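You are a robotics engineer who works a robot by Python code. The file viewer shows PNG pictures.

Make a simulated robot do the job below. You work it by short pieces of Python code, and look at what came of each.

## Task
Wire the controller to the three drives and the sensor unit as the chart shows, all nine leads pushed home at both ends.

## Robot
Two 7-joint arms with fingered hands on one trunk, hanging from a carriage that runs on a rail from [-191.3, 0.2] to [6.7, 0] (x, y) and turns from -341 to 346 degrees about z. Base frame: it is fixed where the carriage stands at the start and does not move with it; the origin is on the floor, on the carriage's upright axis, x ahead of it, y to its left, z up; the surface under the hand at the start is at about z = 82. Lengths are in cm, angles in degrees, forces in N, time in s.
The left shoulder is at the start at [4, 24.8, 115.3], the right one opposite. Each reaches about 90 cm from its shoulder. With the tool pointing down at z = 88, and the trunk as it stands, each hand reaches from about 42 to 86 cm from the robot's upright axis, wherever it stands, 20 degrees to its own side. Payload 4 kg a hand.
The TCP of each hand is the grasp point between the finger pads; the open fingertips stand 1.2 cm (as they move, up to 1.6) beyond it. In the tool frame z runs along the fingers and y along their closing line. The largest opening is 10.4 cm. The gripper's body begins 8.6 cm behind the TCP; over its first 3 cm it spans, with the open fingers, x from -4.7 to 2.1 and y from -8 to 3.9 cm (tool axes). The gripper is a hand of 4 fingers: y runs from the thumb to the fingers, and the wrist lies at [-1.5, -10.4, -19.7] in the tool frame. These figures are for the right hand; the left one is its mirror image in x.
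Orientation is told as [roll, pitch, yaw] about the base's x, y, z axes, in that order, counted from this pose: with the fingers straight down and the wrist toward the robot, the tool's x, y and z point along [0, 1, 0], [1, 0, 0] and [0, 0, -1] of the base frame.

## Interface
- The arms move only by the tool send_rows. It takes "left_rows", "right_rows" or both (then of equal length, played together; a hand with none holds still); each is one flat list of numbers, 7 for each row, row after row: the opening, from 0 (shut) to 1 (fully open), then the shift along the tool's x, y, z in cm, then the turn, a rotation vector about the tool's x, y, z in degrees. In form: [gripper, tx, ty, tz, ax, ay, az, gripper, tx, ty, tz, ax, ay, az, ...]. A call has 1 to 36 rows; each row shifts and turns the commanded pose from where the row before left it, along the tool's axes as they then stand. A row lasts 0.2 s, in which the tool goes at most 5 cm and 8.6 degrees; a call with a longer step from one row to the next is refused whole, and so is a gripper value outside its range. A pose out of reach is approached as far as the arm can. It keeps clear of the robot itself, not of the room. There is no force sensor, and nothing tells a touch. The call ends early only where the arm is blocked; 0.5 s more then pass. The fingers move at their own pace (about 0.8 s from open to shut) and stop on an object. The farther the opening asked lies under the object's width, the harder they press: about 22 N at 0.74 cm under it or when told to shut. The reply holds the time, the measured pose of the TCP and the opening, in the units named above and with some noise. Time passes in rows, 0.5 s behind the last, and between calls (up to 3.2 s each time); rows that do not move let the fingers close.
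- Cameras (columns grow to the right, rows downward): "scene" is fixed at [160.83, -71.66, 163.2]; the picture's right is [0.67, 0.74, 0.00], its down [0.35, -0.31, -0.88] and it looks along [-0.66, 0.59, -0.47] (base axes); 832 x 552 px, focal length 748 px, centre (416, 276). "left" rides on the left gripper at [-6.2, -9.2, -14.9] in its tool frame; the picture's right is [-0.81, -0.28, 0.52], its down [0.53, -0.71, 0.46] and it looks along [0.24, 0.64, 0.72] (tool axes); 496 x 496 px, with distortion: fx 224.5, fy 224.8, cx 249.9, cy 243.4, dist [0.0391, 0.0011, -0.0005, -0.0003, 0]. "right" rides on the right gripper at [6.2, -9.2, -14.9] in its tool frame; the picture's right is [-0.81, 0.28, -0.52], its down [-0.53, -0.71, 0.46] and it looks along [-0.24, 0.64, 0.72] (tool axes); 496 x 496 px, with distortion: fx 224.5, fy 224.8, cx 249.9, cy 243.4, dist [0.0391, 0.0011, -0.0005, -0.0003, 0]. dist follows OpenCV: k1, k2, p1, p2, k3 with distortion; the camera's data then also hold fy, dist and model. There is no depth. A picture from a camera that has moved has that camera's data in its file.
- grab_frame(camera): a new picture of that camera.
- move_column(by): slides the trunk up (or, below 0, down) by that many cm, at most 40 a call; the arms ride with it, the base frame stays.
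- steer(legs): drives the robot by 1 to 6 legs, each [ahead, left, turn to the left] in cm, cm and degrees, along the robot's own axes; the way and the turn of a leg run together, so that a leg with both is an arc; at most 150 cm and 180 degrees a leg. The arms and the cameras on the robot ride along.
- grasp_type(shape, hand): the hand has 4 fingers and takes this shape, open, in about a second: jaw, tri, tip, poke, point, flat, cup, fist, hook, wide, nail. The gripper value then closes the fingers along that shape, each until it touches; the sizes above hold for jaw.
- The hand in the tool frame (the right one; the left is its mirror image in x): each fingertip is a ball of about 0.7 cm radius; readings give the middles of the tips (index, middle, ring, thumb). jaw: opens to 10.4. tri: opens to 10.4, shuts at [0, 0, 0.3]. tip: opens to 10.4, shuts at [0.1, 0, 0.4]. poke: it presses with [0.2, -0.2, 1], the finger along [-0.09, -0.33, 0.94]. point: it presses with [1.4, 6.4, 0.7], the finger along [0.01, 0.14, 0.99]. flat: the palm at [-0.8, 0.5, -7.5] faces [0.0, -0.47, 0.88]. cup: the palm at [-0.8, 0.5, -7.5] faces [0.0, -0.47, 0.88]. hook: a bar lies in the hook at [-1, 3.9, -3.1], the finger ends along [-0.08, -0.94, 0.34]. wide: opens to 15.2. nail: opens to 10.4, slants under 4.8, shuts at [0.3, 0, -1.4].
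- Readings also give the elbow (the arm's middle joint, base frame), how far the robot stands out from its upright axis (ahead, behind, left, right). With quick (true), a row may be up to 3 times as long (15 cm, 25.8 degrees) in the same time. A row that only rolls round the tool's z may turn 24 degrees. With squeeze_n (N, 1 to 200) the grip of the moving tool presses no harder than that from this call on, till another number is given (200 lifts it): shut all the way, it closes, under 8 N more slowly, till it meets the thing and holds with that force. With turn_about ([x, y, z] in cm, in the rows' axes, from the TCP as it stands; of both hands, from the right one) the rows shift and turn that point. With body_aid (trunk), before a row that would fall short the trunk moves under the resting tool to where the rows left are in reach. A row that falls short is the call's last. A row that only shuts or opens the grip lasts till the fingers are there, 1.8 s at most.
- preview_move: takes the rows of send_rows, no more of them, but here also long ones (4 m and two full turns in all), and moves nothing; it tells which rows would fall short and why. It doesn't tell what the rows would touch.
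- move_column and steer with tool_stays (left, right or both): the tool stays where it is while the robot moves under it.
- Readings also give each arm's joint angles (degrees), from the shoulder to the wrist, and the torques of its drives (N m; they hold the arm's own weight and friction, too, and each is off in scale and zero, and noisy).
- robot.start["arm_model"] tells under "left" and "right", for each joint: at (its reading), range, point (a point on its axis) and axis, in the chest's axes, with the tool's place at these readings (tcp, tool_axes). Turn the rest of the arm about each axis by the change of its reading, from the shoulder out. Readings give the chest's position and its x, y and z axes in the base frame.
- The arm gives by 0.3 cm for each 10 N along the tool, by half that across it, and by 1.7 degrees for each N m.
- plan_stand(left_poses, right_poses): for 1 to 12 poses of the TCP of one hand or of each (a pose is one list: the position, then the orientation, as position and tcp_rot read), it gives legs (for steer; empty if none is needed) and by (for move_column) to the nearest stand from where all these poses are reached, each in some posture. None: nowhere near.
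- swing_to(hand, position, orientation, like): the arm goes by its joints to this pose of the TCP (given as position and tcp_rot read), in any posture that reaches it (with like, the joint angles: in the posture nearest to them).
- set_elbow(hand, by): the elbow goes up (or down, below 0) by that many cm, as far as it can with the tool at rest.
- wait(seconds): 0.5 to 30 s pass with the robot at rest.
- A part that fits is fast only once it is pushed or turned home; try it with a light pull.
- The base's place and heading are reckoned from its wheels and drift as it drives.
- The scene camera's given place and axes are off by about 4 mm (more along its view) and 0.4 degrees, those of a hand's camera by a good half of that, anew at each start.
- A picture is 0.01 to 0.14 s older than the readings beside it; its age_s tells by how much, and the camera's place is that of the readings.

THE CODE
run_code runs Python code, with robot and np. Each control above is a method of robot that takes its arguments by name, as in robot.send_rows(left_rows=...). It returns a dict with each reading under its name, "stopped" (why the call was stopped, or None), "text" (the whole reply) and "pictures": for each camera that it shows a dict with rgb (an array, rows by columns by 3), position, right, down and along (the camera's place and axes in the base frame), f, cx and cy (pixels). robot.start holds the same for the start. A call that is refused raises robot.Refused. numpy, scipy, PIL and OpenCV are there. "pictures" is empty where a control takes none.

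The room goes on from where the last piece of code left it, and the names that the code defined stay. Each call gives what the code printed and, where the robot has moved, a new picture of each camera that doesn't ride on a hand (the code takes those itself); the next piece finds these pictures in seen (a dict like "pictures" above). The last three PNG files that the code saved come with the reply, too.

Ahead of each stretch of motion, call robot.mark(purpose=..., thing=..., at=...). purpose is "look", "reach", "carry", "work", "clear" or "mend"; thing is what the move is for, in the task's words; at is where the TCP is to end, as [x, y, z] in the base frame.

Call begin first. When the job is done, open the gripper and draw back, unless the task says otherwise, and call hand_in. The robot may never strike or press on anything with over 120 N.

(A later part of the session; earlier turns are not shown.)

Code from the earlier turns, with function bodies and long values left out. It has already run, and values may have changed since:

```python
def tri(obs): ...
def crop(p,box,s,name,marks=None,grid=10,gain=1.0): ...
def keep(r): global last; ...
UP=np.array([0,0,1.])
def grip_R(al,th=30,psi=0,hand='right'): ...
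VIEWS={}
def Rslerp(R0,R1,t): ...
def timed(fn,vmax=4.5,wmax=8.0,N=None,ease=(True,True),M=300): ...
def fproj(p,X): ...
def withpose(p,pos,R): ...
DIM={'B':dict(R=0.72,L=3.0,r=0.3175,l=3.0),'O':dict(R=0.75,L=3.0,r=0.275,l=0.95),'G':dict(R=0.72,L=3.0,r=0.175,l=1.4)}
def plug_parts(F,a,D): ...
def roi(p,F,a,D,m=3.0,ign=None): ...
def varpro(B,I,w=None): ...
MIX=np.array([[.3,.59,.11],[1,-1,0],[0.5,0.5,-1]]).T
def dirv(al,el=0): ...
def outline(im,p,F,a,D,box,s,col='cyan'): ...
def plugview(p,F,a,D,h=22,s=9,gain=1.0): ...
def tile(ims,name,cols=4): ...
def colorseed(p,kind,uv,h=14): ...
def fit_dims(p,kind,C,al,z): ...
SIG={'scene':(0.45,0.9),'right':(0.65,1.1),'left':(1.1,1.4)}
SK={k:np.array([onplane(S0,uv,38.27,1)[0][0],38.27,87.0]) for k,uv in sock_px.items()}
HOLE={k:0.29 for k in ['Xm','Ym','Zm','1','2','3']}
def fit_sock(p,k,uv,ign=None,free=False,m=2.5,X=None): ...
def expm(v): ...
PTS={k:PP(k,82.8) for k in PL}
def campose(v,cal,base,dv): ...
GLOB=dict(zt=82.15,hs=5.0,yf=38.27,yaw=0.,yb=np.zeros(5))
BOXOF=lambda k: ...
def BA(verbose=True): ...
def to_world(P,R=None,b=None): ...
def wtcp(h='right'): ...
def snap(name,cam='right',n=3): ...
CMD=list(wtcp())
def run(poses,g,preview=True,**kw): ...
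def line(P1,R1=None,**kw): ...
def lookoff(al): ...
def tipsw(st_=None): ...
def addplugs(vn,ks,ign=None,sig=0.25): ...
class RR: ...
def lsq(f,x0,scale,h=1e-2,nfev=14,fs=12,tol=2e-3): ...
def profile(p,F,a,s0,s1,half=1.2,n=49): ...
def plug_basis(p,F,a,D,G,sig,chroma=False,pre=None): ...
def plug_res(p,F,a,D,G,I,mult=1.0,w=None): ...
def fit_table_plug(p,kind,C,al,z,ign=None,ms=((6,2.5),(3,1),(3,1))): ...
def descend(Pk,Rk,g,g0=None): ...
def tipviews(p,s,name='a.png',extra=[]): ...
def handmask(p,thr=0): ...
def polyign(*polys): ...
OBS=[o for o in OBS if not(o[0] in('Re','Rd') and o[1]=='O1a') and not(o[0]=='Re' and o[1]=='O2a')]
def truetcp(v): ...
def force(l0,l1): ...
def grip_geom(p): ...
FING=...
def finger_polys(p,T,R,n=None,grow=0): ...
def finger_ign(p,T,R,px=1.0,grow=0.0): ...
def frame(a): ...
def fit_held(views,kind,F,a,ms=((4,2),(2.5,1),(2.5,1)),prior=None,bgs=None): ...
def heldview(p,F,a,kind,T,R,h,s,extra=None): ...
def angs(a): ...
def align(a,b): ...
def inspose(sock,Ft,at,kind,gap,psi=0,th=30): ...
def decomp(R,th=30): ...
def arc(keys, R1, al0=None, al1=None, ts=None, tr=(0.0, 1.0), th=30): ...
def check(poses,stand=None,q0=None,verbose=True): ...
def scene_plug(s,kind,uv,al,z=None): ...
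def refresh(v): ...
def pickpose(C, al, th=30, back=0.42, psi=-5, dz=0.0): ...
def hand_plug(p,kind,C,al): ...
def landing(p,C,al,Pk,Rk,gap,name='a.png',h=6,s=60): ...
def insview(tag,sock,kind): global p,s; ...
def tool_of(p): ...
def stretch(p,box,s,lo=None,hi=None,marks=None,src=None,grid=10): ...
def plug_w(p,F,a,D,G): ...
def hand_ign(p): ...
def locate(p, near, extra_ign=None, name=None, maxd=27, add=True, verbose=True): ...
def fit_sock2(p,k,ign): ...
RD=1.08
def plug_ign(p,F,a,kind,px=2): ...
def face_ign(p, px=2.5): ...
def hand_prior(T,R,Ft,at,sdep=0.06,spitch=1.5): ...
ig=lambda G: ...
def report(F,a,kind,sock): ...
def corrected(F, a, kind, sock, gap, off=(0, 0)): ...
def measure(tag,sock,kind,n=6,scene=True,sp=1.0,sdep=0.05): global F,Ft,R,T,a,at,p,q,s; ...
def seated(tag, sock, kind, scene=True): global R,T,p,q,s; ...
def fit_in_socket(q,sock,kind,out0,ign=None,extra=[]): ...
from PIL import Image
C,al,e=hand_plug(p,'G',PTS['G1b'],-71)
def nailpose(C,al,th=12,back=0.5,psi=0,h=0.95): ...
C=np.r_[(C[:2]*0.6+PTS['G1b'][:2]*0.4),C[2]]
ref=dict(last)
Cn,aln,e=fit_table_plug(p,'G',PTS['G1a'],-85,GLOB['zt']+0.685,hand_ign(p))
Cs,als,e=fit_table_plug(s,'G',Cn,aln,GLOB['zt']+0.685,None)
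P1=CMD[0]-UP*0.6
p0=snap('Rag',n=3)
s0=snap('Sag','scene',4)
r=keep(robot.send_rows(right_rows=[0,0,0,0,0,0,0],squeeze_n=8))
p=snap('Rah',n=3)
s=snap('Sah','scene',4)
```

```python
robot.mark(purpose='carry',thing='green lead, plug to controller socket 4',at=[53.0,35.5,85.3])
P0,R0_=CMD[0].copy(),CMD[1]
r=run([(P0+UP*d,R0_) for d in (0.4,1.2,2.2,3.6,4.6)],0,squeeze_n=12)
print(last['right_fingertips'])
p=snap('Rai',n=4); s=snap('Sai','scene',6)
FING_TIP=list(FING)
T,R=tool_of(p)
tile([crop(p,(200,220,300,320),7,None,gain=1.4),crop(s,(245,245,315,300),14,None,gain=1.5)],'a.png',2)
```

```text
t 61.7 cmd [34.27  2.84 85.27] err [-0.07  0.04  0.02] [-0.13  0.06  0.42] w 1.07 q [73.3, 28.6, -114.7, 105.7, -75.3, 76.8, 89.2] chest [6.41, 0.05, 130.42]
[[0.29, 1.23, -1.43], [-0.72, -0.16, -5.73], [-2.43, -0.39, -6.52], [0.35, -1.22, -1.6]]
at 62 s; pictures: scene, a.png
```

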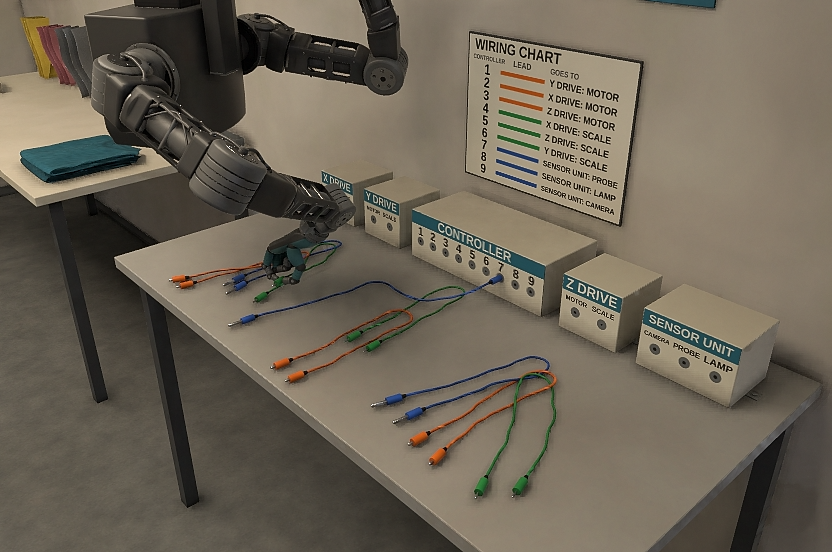

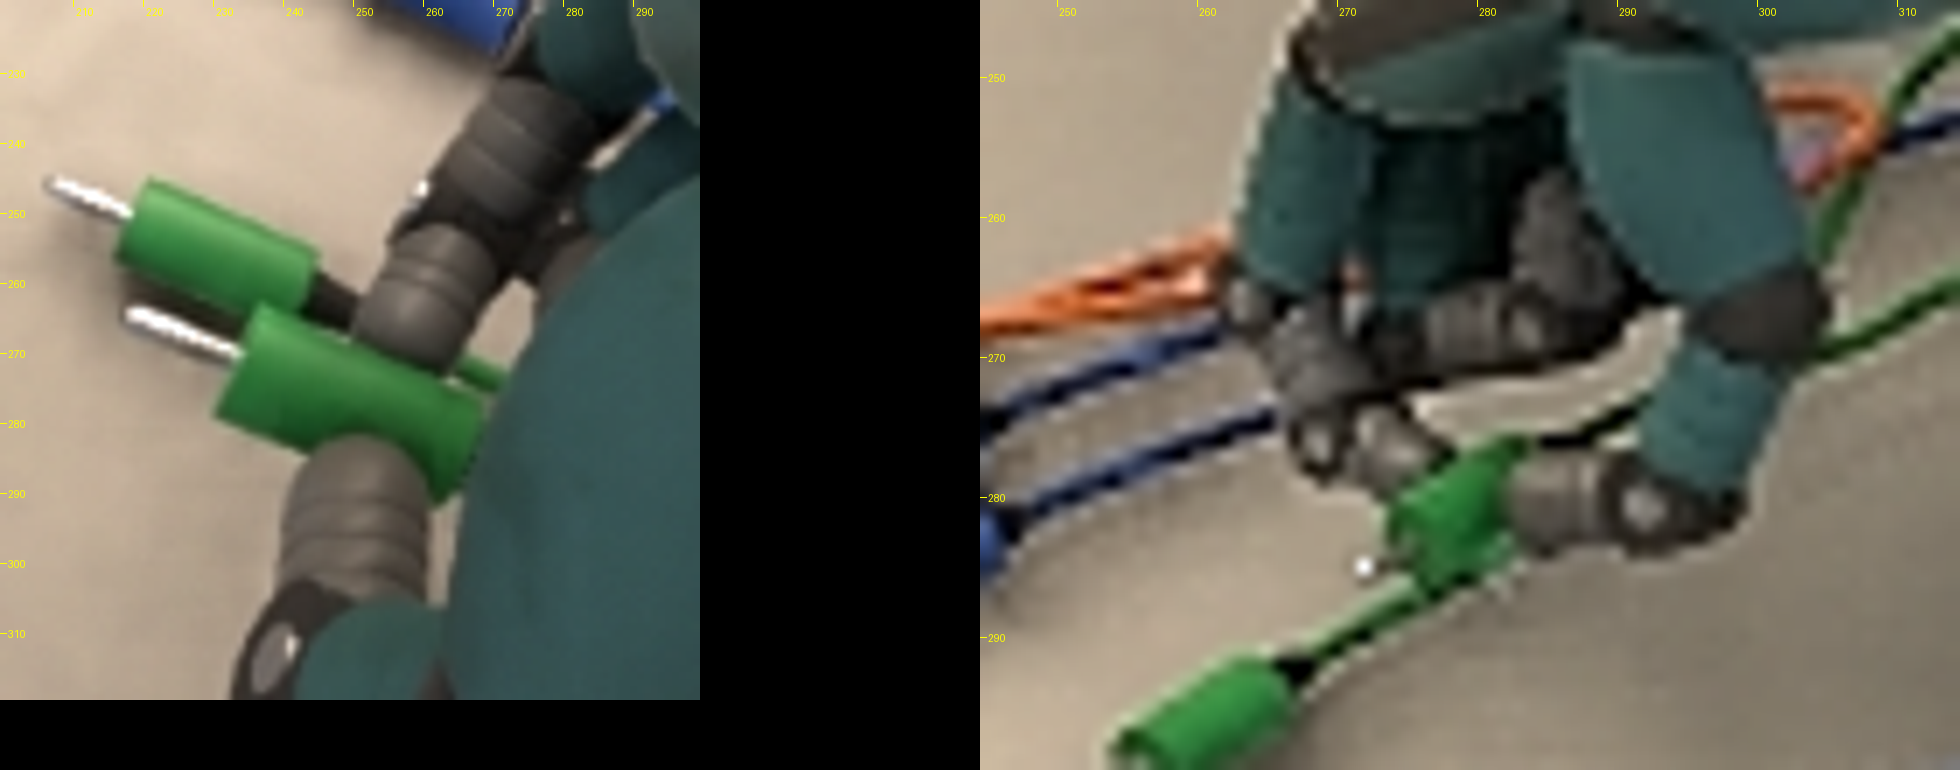

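```python
T,R=tool_of(p)
for nm,a_,b_ in (('DIP',(259.7,246.3),(268.8,276.2)),('IP',(238.3,314),(292,281))):
    X=tri([(p,a_),(s,b_)]); X=X[0] if isinstance(X,tuple) else X; print(nm,R.T@(X-T))
FING_NAIL=[((0.29,1.2,-1.43,0.75),(0.35,2.5,-1.9,0.8)),((0.35,2.5,-1.9,0.8),(0.6,3.6,-4.0,0.9)),((0.6,3.6,-4.0,0.95),(1.1,3.3,-8,1.2)),
 ((0.35,-1.2,-1.6,0.82),(0.3,-3.0,-1.7,0.95)),((0.3,-3.0,-1.7,0.95),(0.1,-4.4,-4.0,1.1)),((0.1,-4.4,-4.3,1.4),(0,-3,-8,2.0)),
 ((-1.05,2.4,-3.4,0.9),(-0.9,0,-4.2,0.9)),((-2.8,1.5,-3.8,0.9),(-2.5,-0.7,-4.8,0.9)),((-1.05,2.6,-3.6,0.95),(-1.1,3.5,-8,1.2)),((-2.9,2.0,-3.8,0.95),(-3.3,3,-8,1.3)),((-1.2,1,-8.5,3.2),(-1.5,-5.6,-13.3,4.3))]
FING=FING_NAIL
# pose on the table at the moment of the grip
ph=VIEWS['Rah']; Th,Rh=tool_of(ph)
Ch,alh,e=fit_table_plug(ph,'G',C,al,GLOB['zt']+0.685,finger_ign(ph,Th,Rh)); print(Ch,alh,e)
Ft0=Rh.T@(Ch+dirv(alh)*1.375-Th); at0_=Rh.T@dirv(alh); print('table',Ft0,at0_)
Cn=np.array([31.1,-0.55,82.39]); an=dirv(-71.5)
g1=plug_ign(p,Cn+an*1.375,an,'G',2); own=plug_ign(p,T+R@Ft0,R@at0_,'G',-0.5); fi=finger_ign(p,T,R,1.0,-0.05)
ig=lambda G: fi(G)|(g1(G)&~own(G))
F,a,e=fit_held([(p,ig)],'G',T+R@Ft0,R@at0_,prior=hand_prior(T,R,Ft0,at0_,0.08,2)); Ft,at=R.T@(F-T),R.T@a; print(Ft,at,e,angs(a))
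tile([heldview(p,F,a,'G',T,R,50,8),heldview(s,F,a,'G',T,R,25,16)],'a.png',2)
```

```text
DIP [ 0.74  2.85 -1.52]
IP [ 0.72 -3.48 -1.89]
[34.29  2.72 82.39] -68.82760300949163 3.4885756826607404
table [ 1.91  0.14 -0.69] [ 0.96 -0.05  0.26]
[ 1.98 -0.15 -0.92] [ 0.96 -0.05  0.27] 4.963405904268752 [-68.84  -0.44]
at 62 s; pictures: a.png
```

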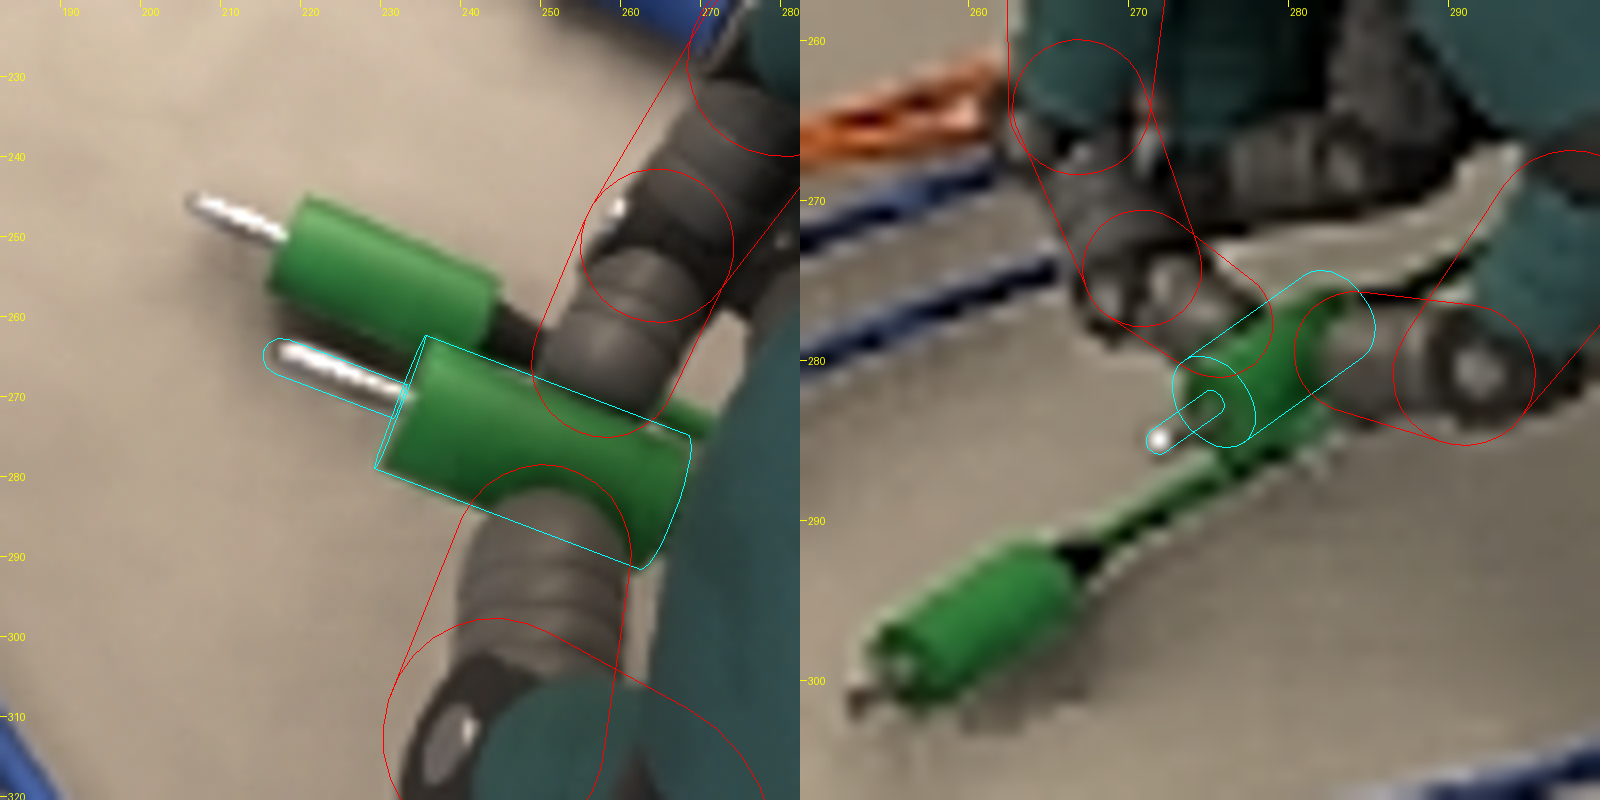

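```python
def prepose(sock,Ft,at,kind,al=55,th=15,psi=0,off=(-2.0,-4.5,1.0)):
    Rr=grip_R(al,th,psi); R=align(Rr@at,dirv(al))@Rr
    return SK[sock]+off-dirv(al)*DIM[kind]['l']-R@Ft,R
Pp,Rp=prepose('4',Ft,at,'G'); Pi,Ri=inspose('4',Ft,at,'G',1.0,0,15)
print(Pp,Pi)
po=arc([CMD[0]+[4,7,3.0],(CMD[0]+Pp)/2+[2,3,3.5],Pp],Rp,al0=-72,al1=55,th=15)
check(po+timed(lambda t:(Pp+(Pi-Pp)*t,Rslerp(Rp,Ri,t))))
r=run(po,0,squeeze_n=200)
print(last['right_fingertips'])
p=snap('Raj',n=6); s=snap('Saj','scene',10); T,R=tool_of(p)
tile([heldview(p,T+R@Ft,R@at,'G',T,R,50,8),heldview(s,T+R@Ft,R@at,'G',T,R,25,16)],'a.png',2)
```

```text
[49.28 31.77 86.3 ] [53.05 34.76 85.3 ]
n 23 cost 826 margin 13 clear arm/hand/trunk [ 6.31  3.61 11.16] other arm 13.6 end q [  75.    1. -114.   72. -142.   69.  -47.]
t 65.6 cmd [49.28 31.77 86.3 ] err [-0.2   0.01 -0.05] [-0.12 -0.05  0.23] w 0.97 q [69.4, -6.7, -107.5, 66.4, -134.6, 94.7, -23.5] chest [6.31, -0.07, 130.4]
[[0.39, 1.17, -1.42], [-0.81, -0.17, -5.93], [-2.53, -0.39, -6.6], [0.37, -1.15, -1.6]]
at 66 s; pictures: scene, a.png
```

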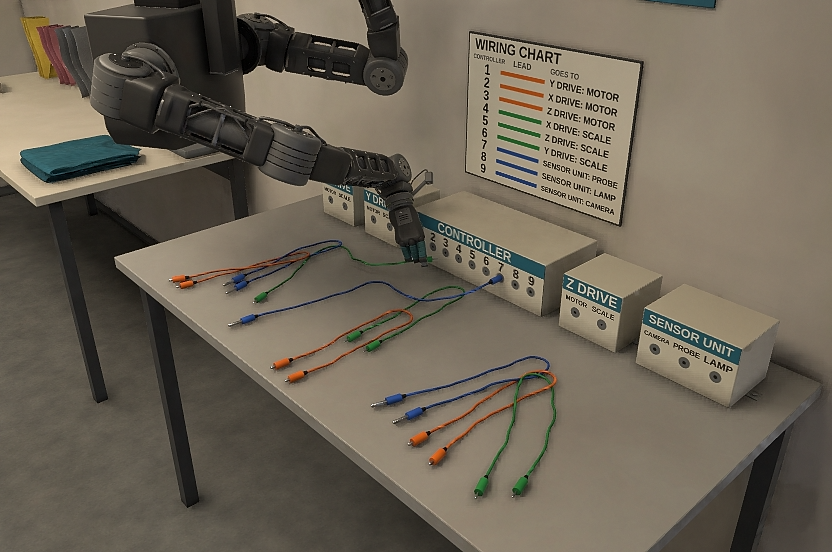

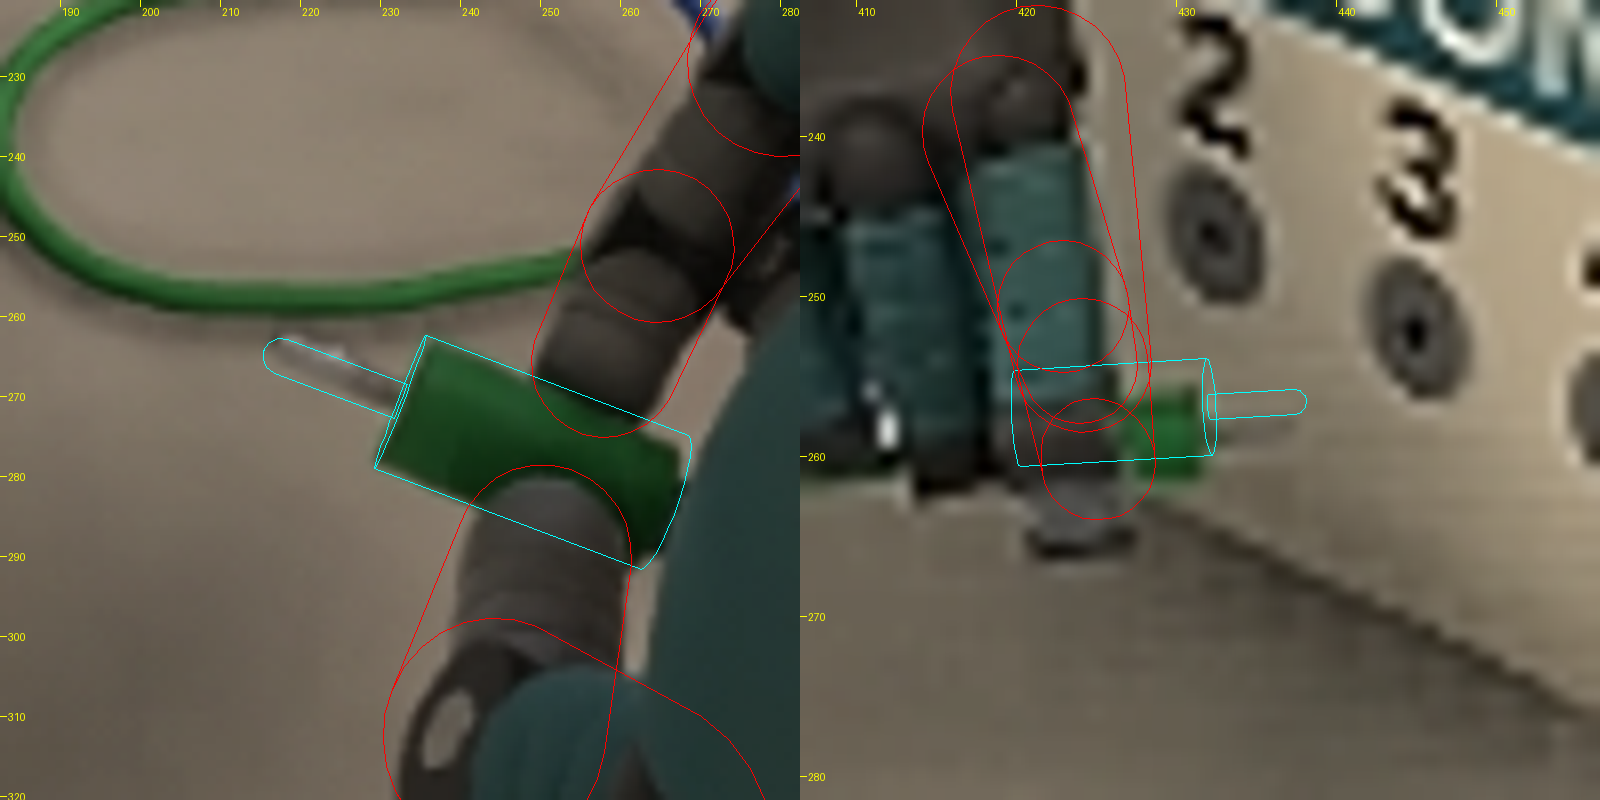

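```python
Image.fromarray(np.clip(p['flt']*1.2,0,255).astype(np.uint8)).resize((992,992)).save('c.png')
q=locate(p,'4',plug_ign(p,T+R@Ft,R@at,'G',3),'Raj'); T,R=tool_of(q); print(T-CMD[0])
fi=finger_ign(q,T,R,1.0,-0.05); fs=finger_ign(s,T,R,0.3,-0.1)
F,a,e=fit_held([(q,fi),(s,fs)],'G',T+R@Ft-UP*0.15,R@at,prior=hand_prior(T,R,Ft,at,0.3,4)); Ft2,at2=R.T@(F-T),R.T@a; print(Ft2,at2,e,angs(a))
c=np.round(fproj(s,F)[0])
tile([heldview(q,F,a,'G',T,R,50,8),heldview(s,F,a,'G',T,R,20,20,np.array([fproj(s,SK[k])[0] for k in '23'])),stretch(s,(c[0]-14,c[1]-12,c[0]+18,c[1]+12),25,grid=5)],'a.png',2)
```

```text
located on ['2', '3', '4', '5', '6', '8', '9'] shift [ 0.   -0.14  1.62  0.01 -0.03  0.48] sd [0.01 0.01 0.04] res 11.68
[-0.05 -0.02  1.71]
[ 2.08 -0.18 -0.97] [ 0.98 -0.06  0.17] 4.161523095122721 [56.26  5.9 ]
at 66 s; pictures: c.png, a.png
```

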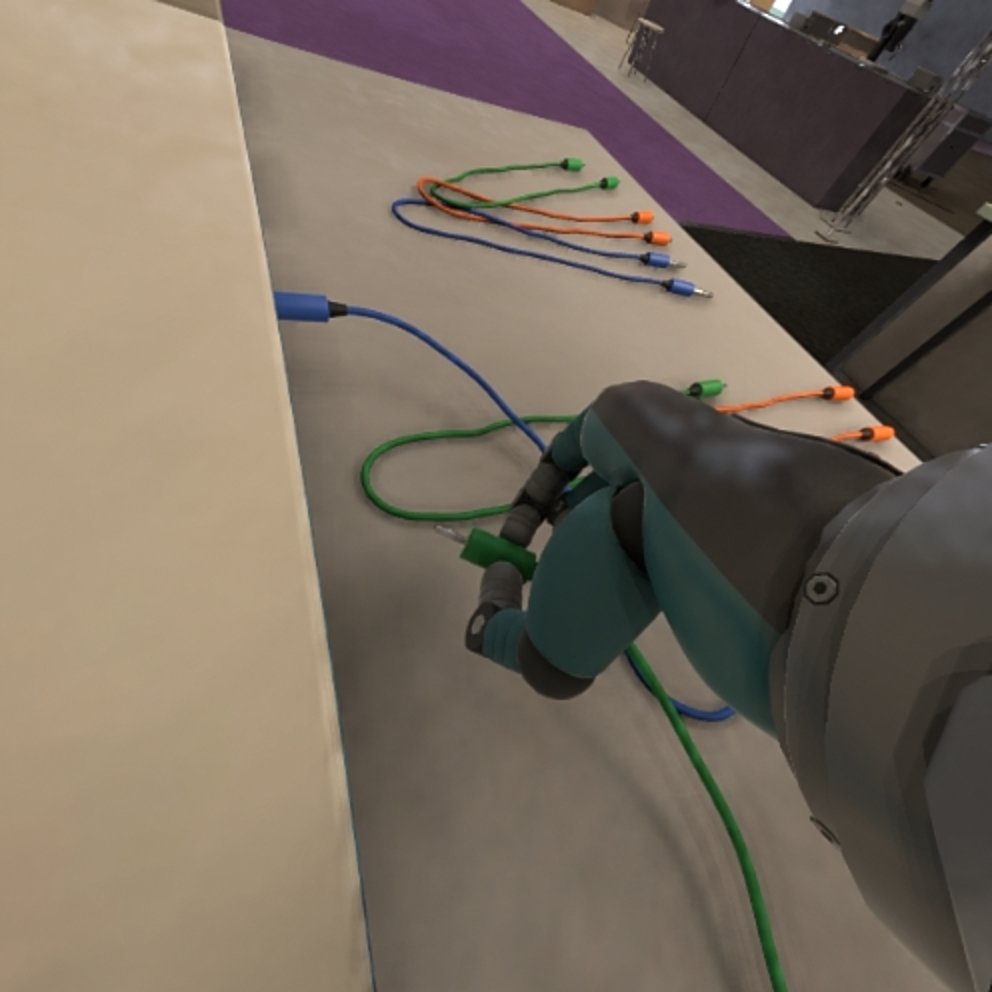

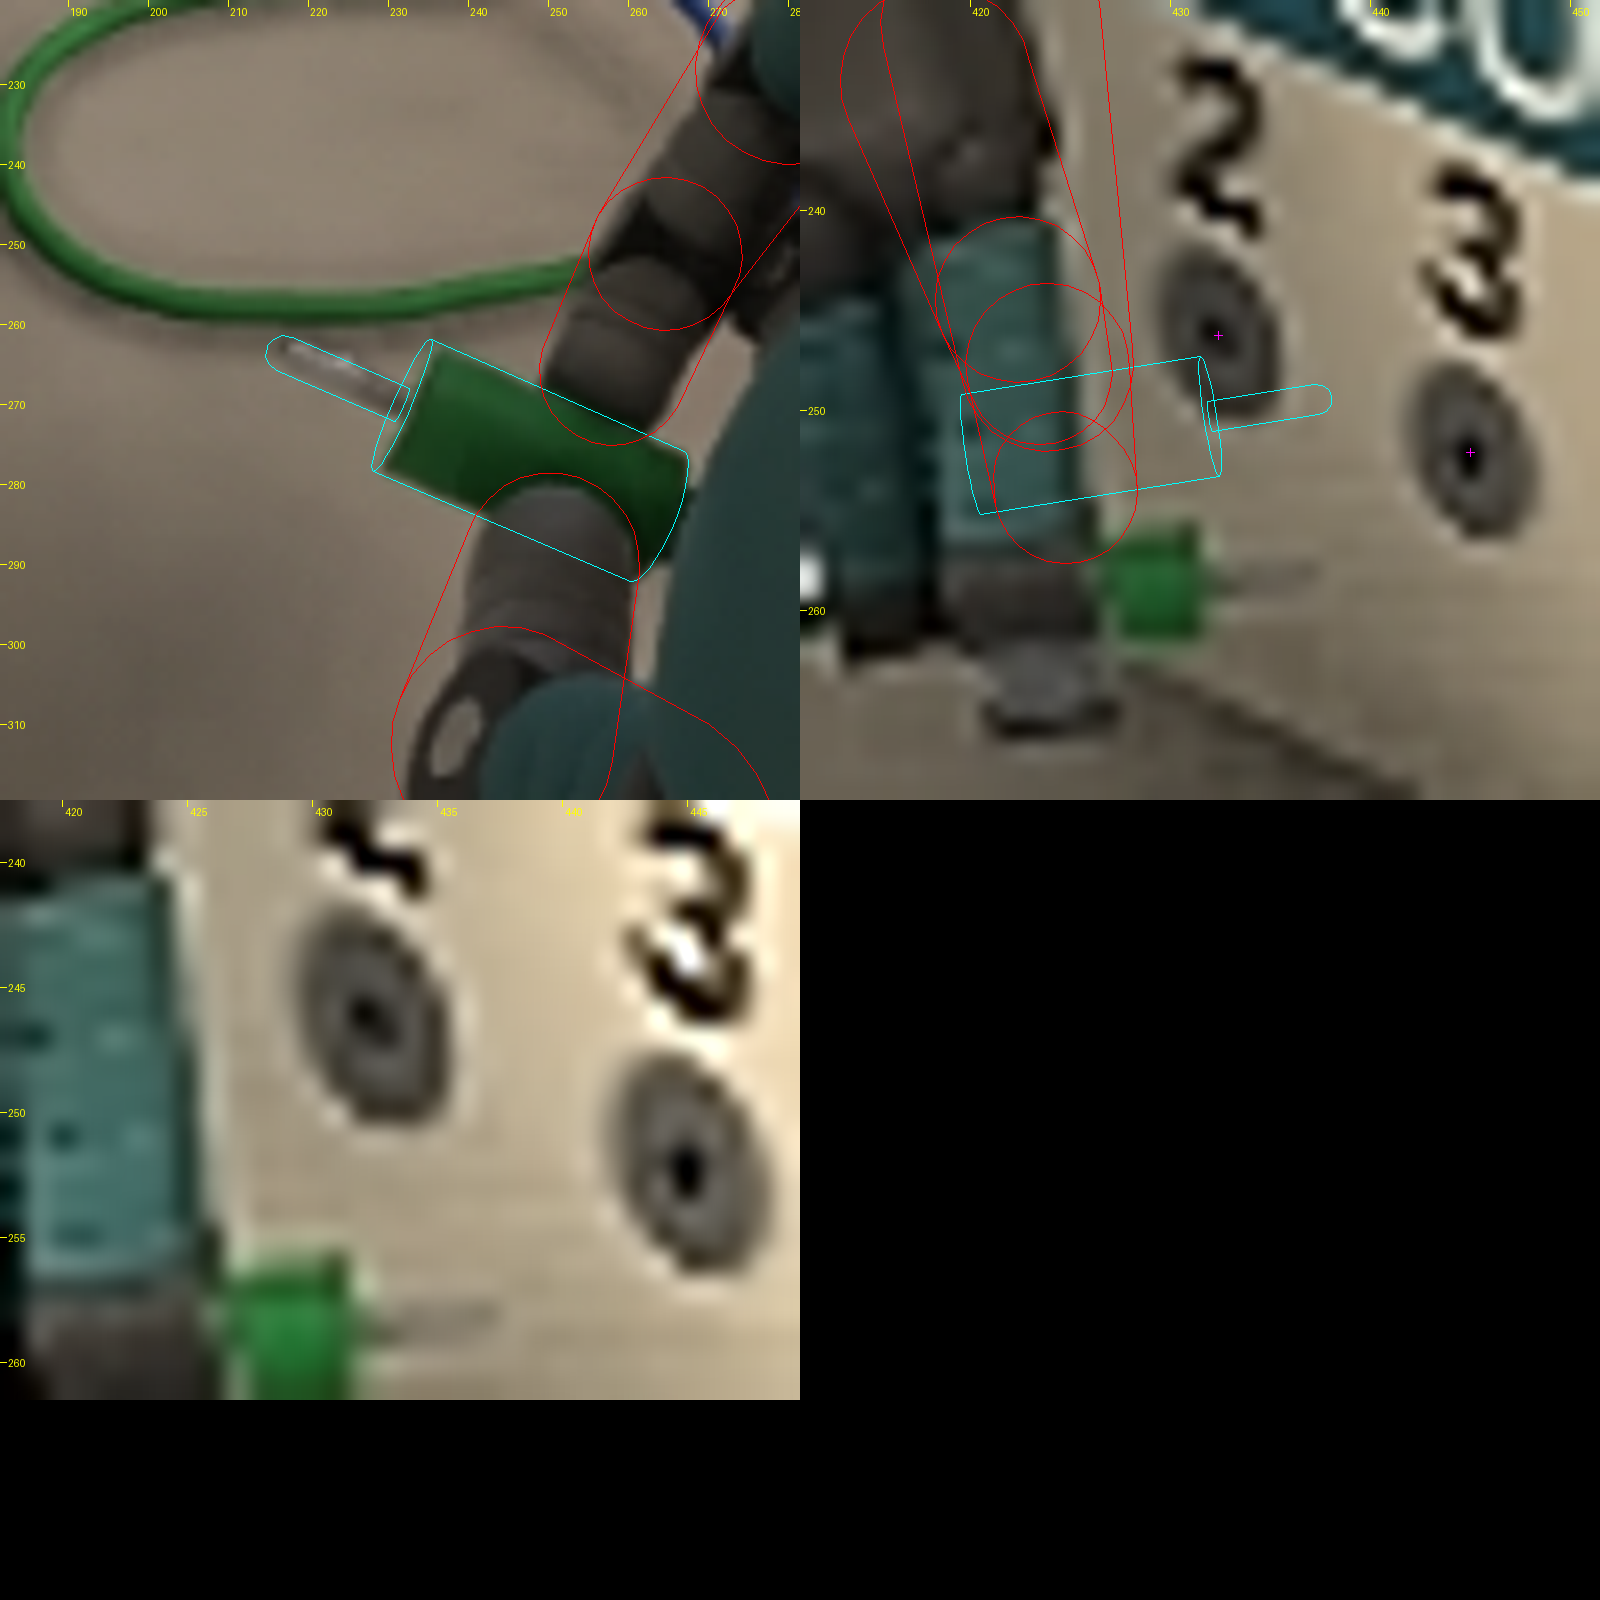

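```python
OBS[:]=[o for o in OBS if o[0]!='Raj']
T,R=tool_of(p); print(T-CMD[0])
fi=finger_ign(p,T,R,1.0,-0.05); fs=lambda G:G[:,0]<426.3
F,a,e=fit_held([(p,fi),(s,fs)],'G',T+R@Ft-UP*0.15,R@at,prior=hand_prior(T,R,Ft,at,0.3,4)); Ft2,at2=R.T@(F-T),R.T@a; print(Ft2,at2,e,angs(a))
tp=np.array(last['right_fingertips']); mid=(tp[0]+tp[3])/2; print('axis at pinch rel. to the middle of the tips',Ft2-at2*((Ft2-mid)@at2)-mid)
c=np.round(fproj(s,F)[0])
tile([heldview(p,F,a,'G',T,R,50,8),heldview(s,F,a,'G',T,R,20,20,np.array([fproj(s,SK[k])[0] for k in '23']))],'a.png',2)
```

```text
[-0.05  0.12  0.09]
[ 2.06 -0.02 -0.77] [0.97 0.04 0.26] 4.872569446519602 [50.42  0.84]
axis at pinch rel. to the middle of the tips [-0.07 -0.1   0.28]
at 66 s; pictures: a.png
```

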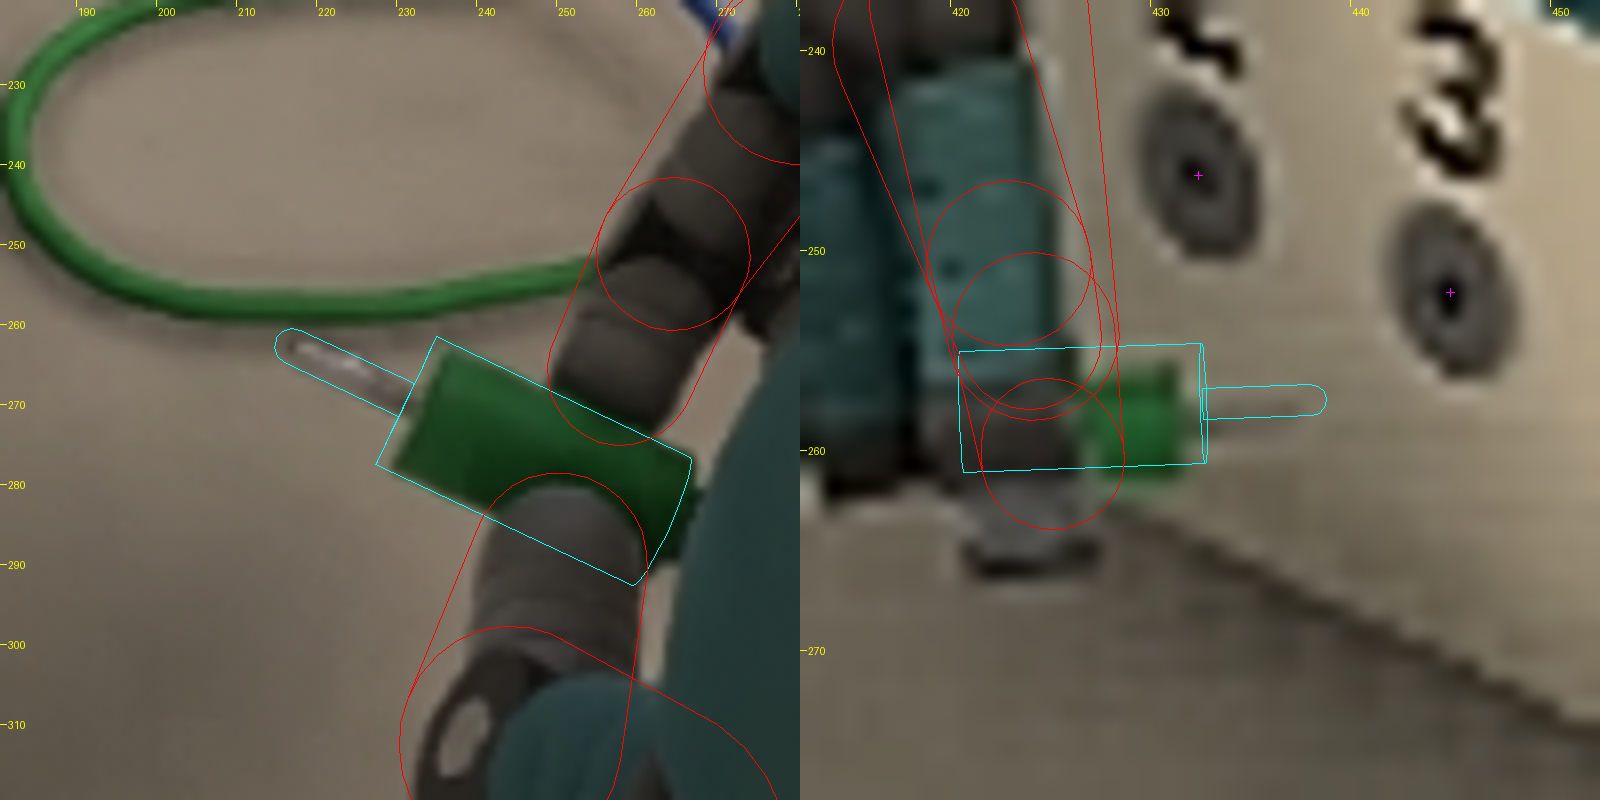

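```python
print(MIX,SIG,HOLE,RD)
X1=tri([(p,(232.6,270.0)),(s,(431.5,258.7))]); X2=tri([(p,(215.8,263.0)),(s,(437.8,258.1))]); print(X1,X2)
X1=X1[0] if isinstance(X1,tuple) else X1; X2=X2[0] if isinstance(X2,tuple) else X2
print(R.T@(X1-T),R.T@(X2-X1))
F,a,e=fit_held([(p,fi),(s,fs)],'G',X1,R@at,ms=((3,1),(3,1),(3,1)),prior=hand_prior(T,R,Ft,at,0.5,4)); Ft2,at2=R.T@(F-T),R.T@a; print(Ft2,at2,e,angs(a))
print('axis at pinch rel. to the middle of the tips',Ft2-at2*((Ft2-mid)@at2)-mid)
tile([heldview(p,F,a,'G',T,R,50,8),heldview(s,F,a,'G',T,R,20,20,np.array([fproj(s,SK[k])[0] for k in '23']))],'a.png',2)
```

```text
[[ 0.3   1.    0.5 ]
 [ 0.59 -1.    0.5 ]
 [ 0.11  0.   -1.  ]] {'scene': (0.35, 0.8), 'right': (0.5, 1.05), 'left': (1.1, 1.4)} {'Xm': 0.29, 'Ym': 0.29, 'Zm': 0.29, '1': 0.29, '2': 0.29, '3': 0.29, 'Xs': 0.19, 'Ys': 0.19, 'Zs': 0.19, '4': 0.19, '5': 0.19, '6': 0.19, '7': 0.33, '8': 0.33, '9': 0.33, 'cam': 0.33, 'probe': 0.33, 'lamp': 0.33} 1.08
(array([50.27, 33.1 , 87.5 ]), [array([0.94, 0.51]), array([ 0.37, -0.01])]) (array([51.1 , 34.27, 87.57]), [array([0.85, 0.48]), array([ 0.33, -0.04])])
[ 1.83  0.1  -0.64] [ 1.4  -0.06  0.32]
[ 1.86  0.13 -0.52] [0.97 0.   0.26] 3.400031009507992 [52.4  0.8]
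axis at pinch rel. to the middle of the tips [-0.15  0.12  0.56]
at 66 s; pictures: a.png
```

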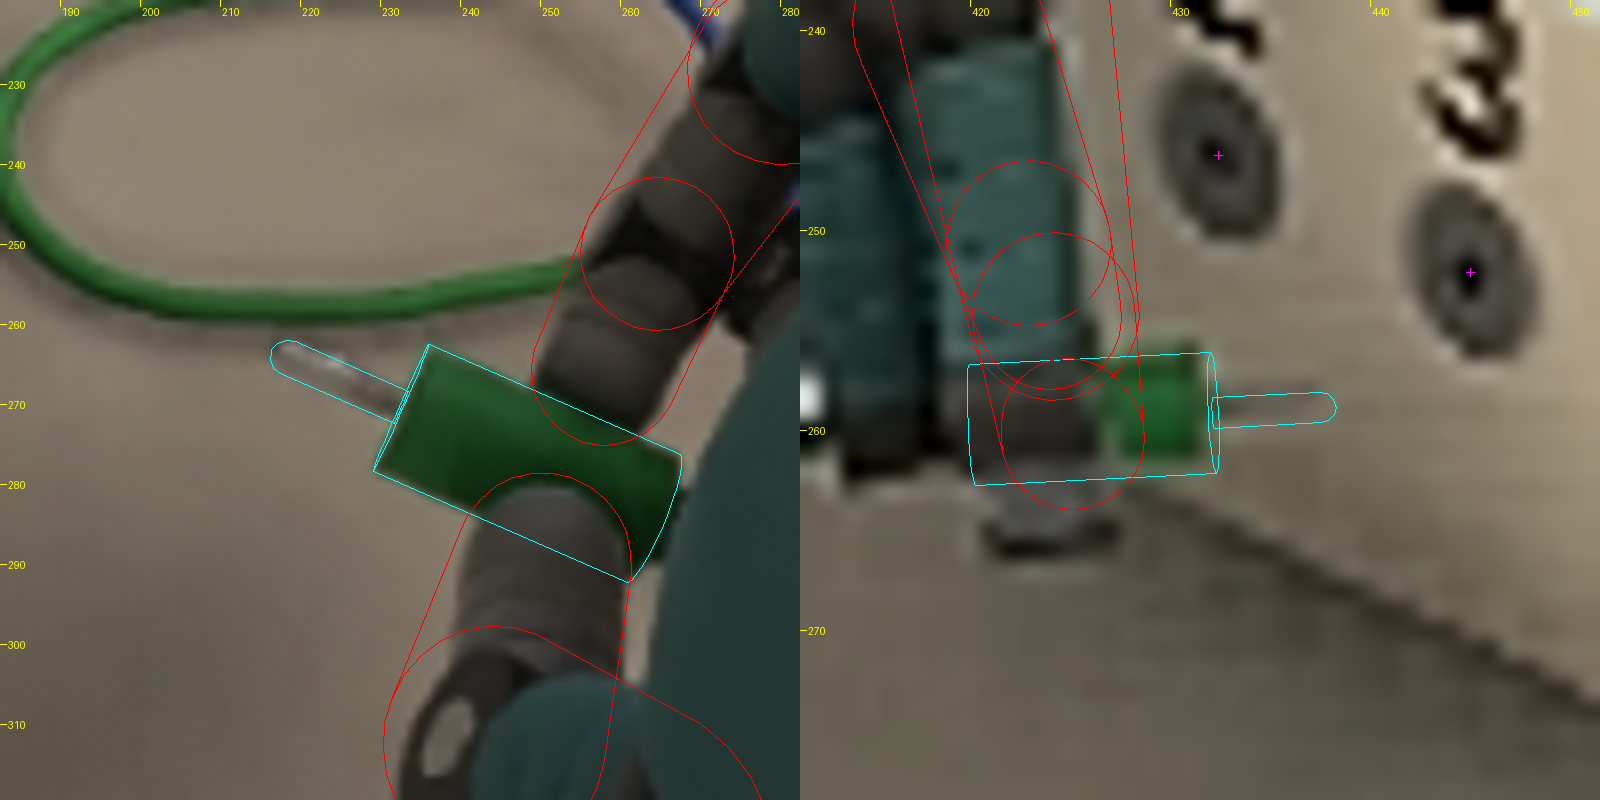

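```python
def shifted(p,d): return withpose(p,p['position']+d,p['R'])
def fit2(p,s,kind,F,a,ip,is_,ms=((3,1.6),(3,1),(3,1)),prior=None,sh=0.07):
    # plug seen by the hand camera and the scene camera; the hand's place may float
    D=DIM[kind]; d=np.zeros(3)
    for m,sm in ms:
        u,w=frame(a); q=shifted(p,d)
        G1,I1=roi(q,F,a,D,m,ip); G2,I2=roi(s,F,a,D,m,is_); I1=I1@MIX; I2=I2@MIX; w1=plug_w(q,F,a,D,G1); w2=plug_w(s,F,a,D,G2)
        def un(x,F=F,a=a,d=d): b=a+u*x[3]+w*x[4]; return F+x[:3]+x[5:],b/np.linalg.norm(b),d+x[5:]
        def f(x):
            F_,a_,d_=un(x); r=[plug_res(p,F_-d_,a_,D,G1,I1,sm,w1),plug_res(s,F_,a_,D,G2,I2,sm,w2),d_/sh*5]
            if prior: r.append(prior(F_-d_,a_))
            return np.concatenate(r)
        x,r=lsq(f,np.zeros(8),[1,1,1,.4,.4,1,1,1],nfev=20); F,a,d=un(x)
    return F,a,d,np.sqrt((r.fun**2).mean())
F,a,d,e=fit2(p,s,'G',F,a,fi,fs,prior=hand_prior(T,R,Ft,at,0.8,4)); q=shifted(p,d); T=T+d
Ft,at=R.T@(F-T),R.T@a; print(Ft,at,d,e,angs(a),T-CMD[0])
print('axis at pinch rel. to the middle of the tips',Ft-at*((Ft-mid)@at)-mid)
tile([heldview(q,F,a,'G',T,R,50,8),heldview(s,F,a,'G',T,R,20,20,np.array([fproj(s,SK[k])[0] for k in '23']))],'a.png',2)
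```

```text
[ 1.87  0.13 -0.53] [ 0.97 -0.    0.25] [-0.1  -0.11  0.01] 3.2641589618024716 [52.64  1.06] [-0.15  0.01  0.1 ]
axis at pinch rel. to the middle of the tips [-0.14  0.12  0.56]
at 66 s; pictures: a.png
```

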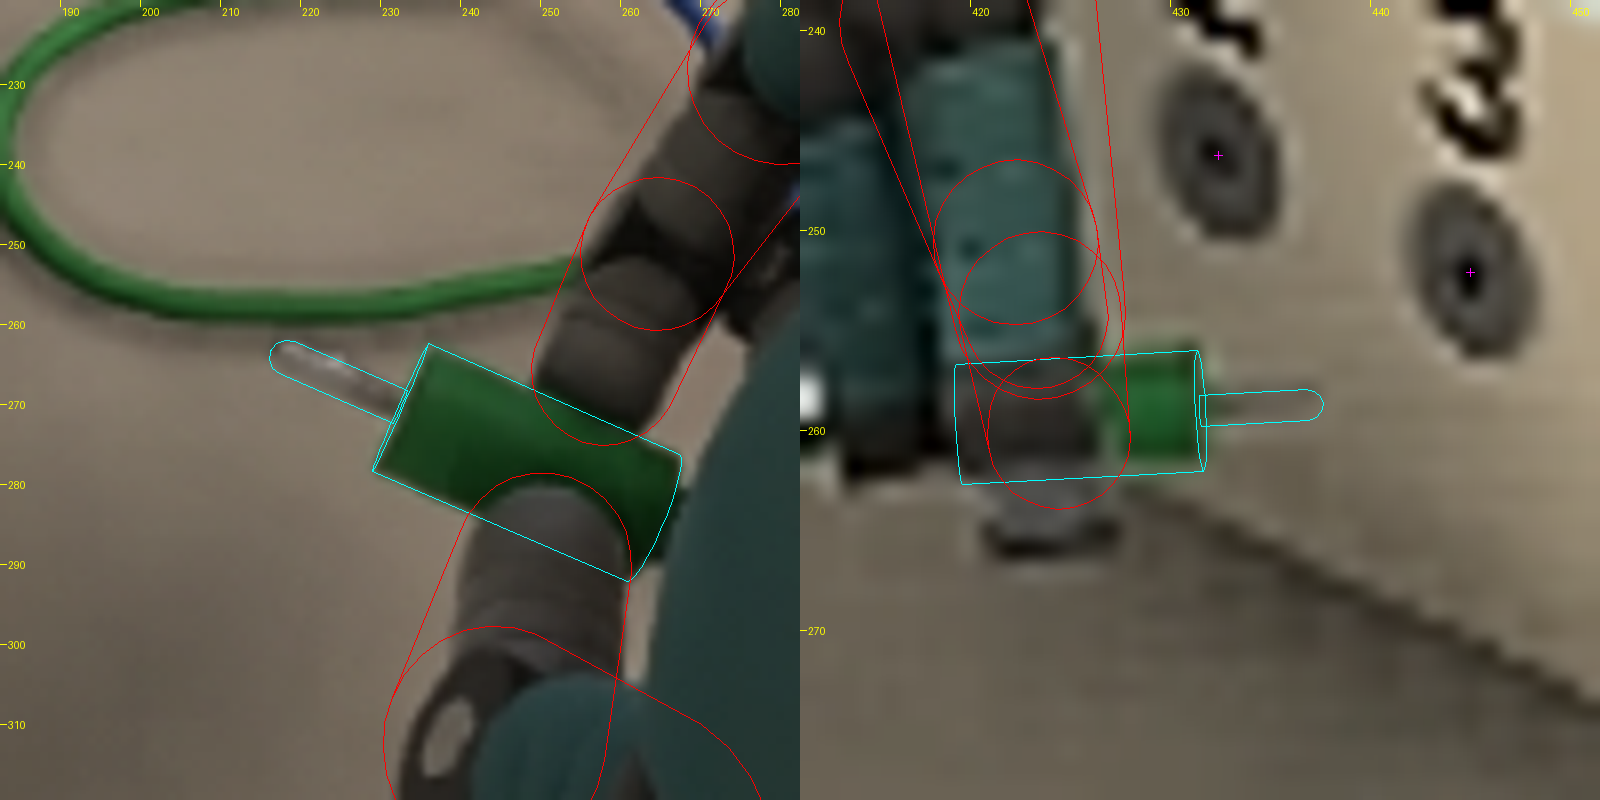

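```python
ERRH=T-CMD[0]
def goto_ins(sock,kind,gap,th=15,psi=0):
    Pi,Ri=inspose(sock,Ft,at,kind,gap,psi,th)
    dR=R@CMD[1].T   # actual against commanded
    return Pi-ERRH,dR.T@Ri
Pi,Ri=goto_ins('4','G',1.2)
po=arc([(CMD[0]+Pi)/2+[0.6,-0.5,0],Pi],Ri,al0=55,al1=90,th=15); check(po)
r=run(po,0)
print(last['right_fingertips'])
p=snap('Rak',n=6); s=snap('Sak','scene',10); T,R=tool_of(p); print(T-CMD[0])
Image.fromarray(np.clip(p['flt']*1.2,0,255).astype(np.uint8)).resize((992,992)).save('c.png')
mk=np.array([fproj(p,SK[k])[0] for k in '2345'])
tile([heldview(p,T+R@Ft,R@at,'G',T,R,60,7,mk),heldview(s,T+R@Ft,R@at,'G',T,R,20,20)],'a.png',2)
```

```text
n 6 cost 113 margin 18 clear arm/hand/trunk [ 6.67  3.71 11.22] other arm 16.1 end q [  76.    2. -114.   73. -141.   68.  -49.]
t 67.3 cmd [53.   34.54 85.64] err [-0.12  0.21 -0.03] [-0.01 -0.14  0.17] w 0.98 q [73.9, 2.6, -111.8, 73.5, -142.9, 69.5, -50.8] chest [6.39, -0.03, 130.13]
[[0.32, 1.25, -1.4], [-0.83, -0.21, -6.01], [-2.53, -0.39, -6.6], [0.31, -1.09, -1.59]]
[-0.19  0.22 -0.06]
at 68 s; pictures: scene, c.png, a.png
```

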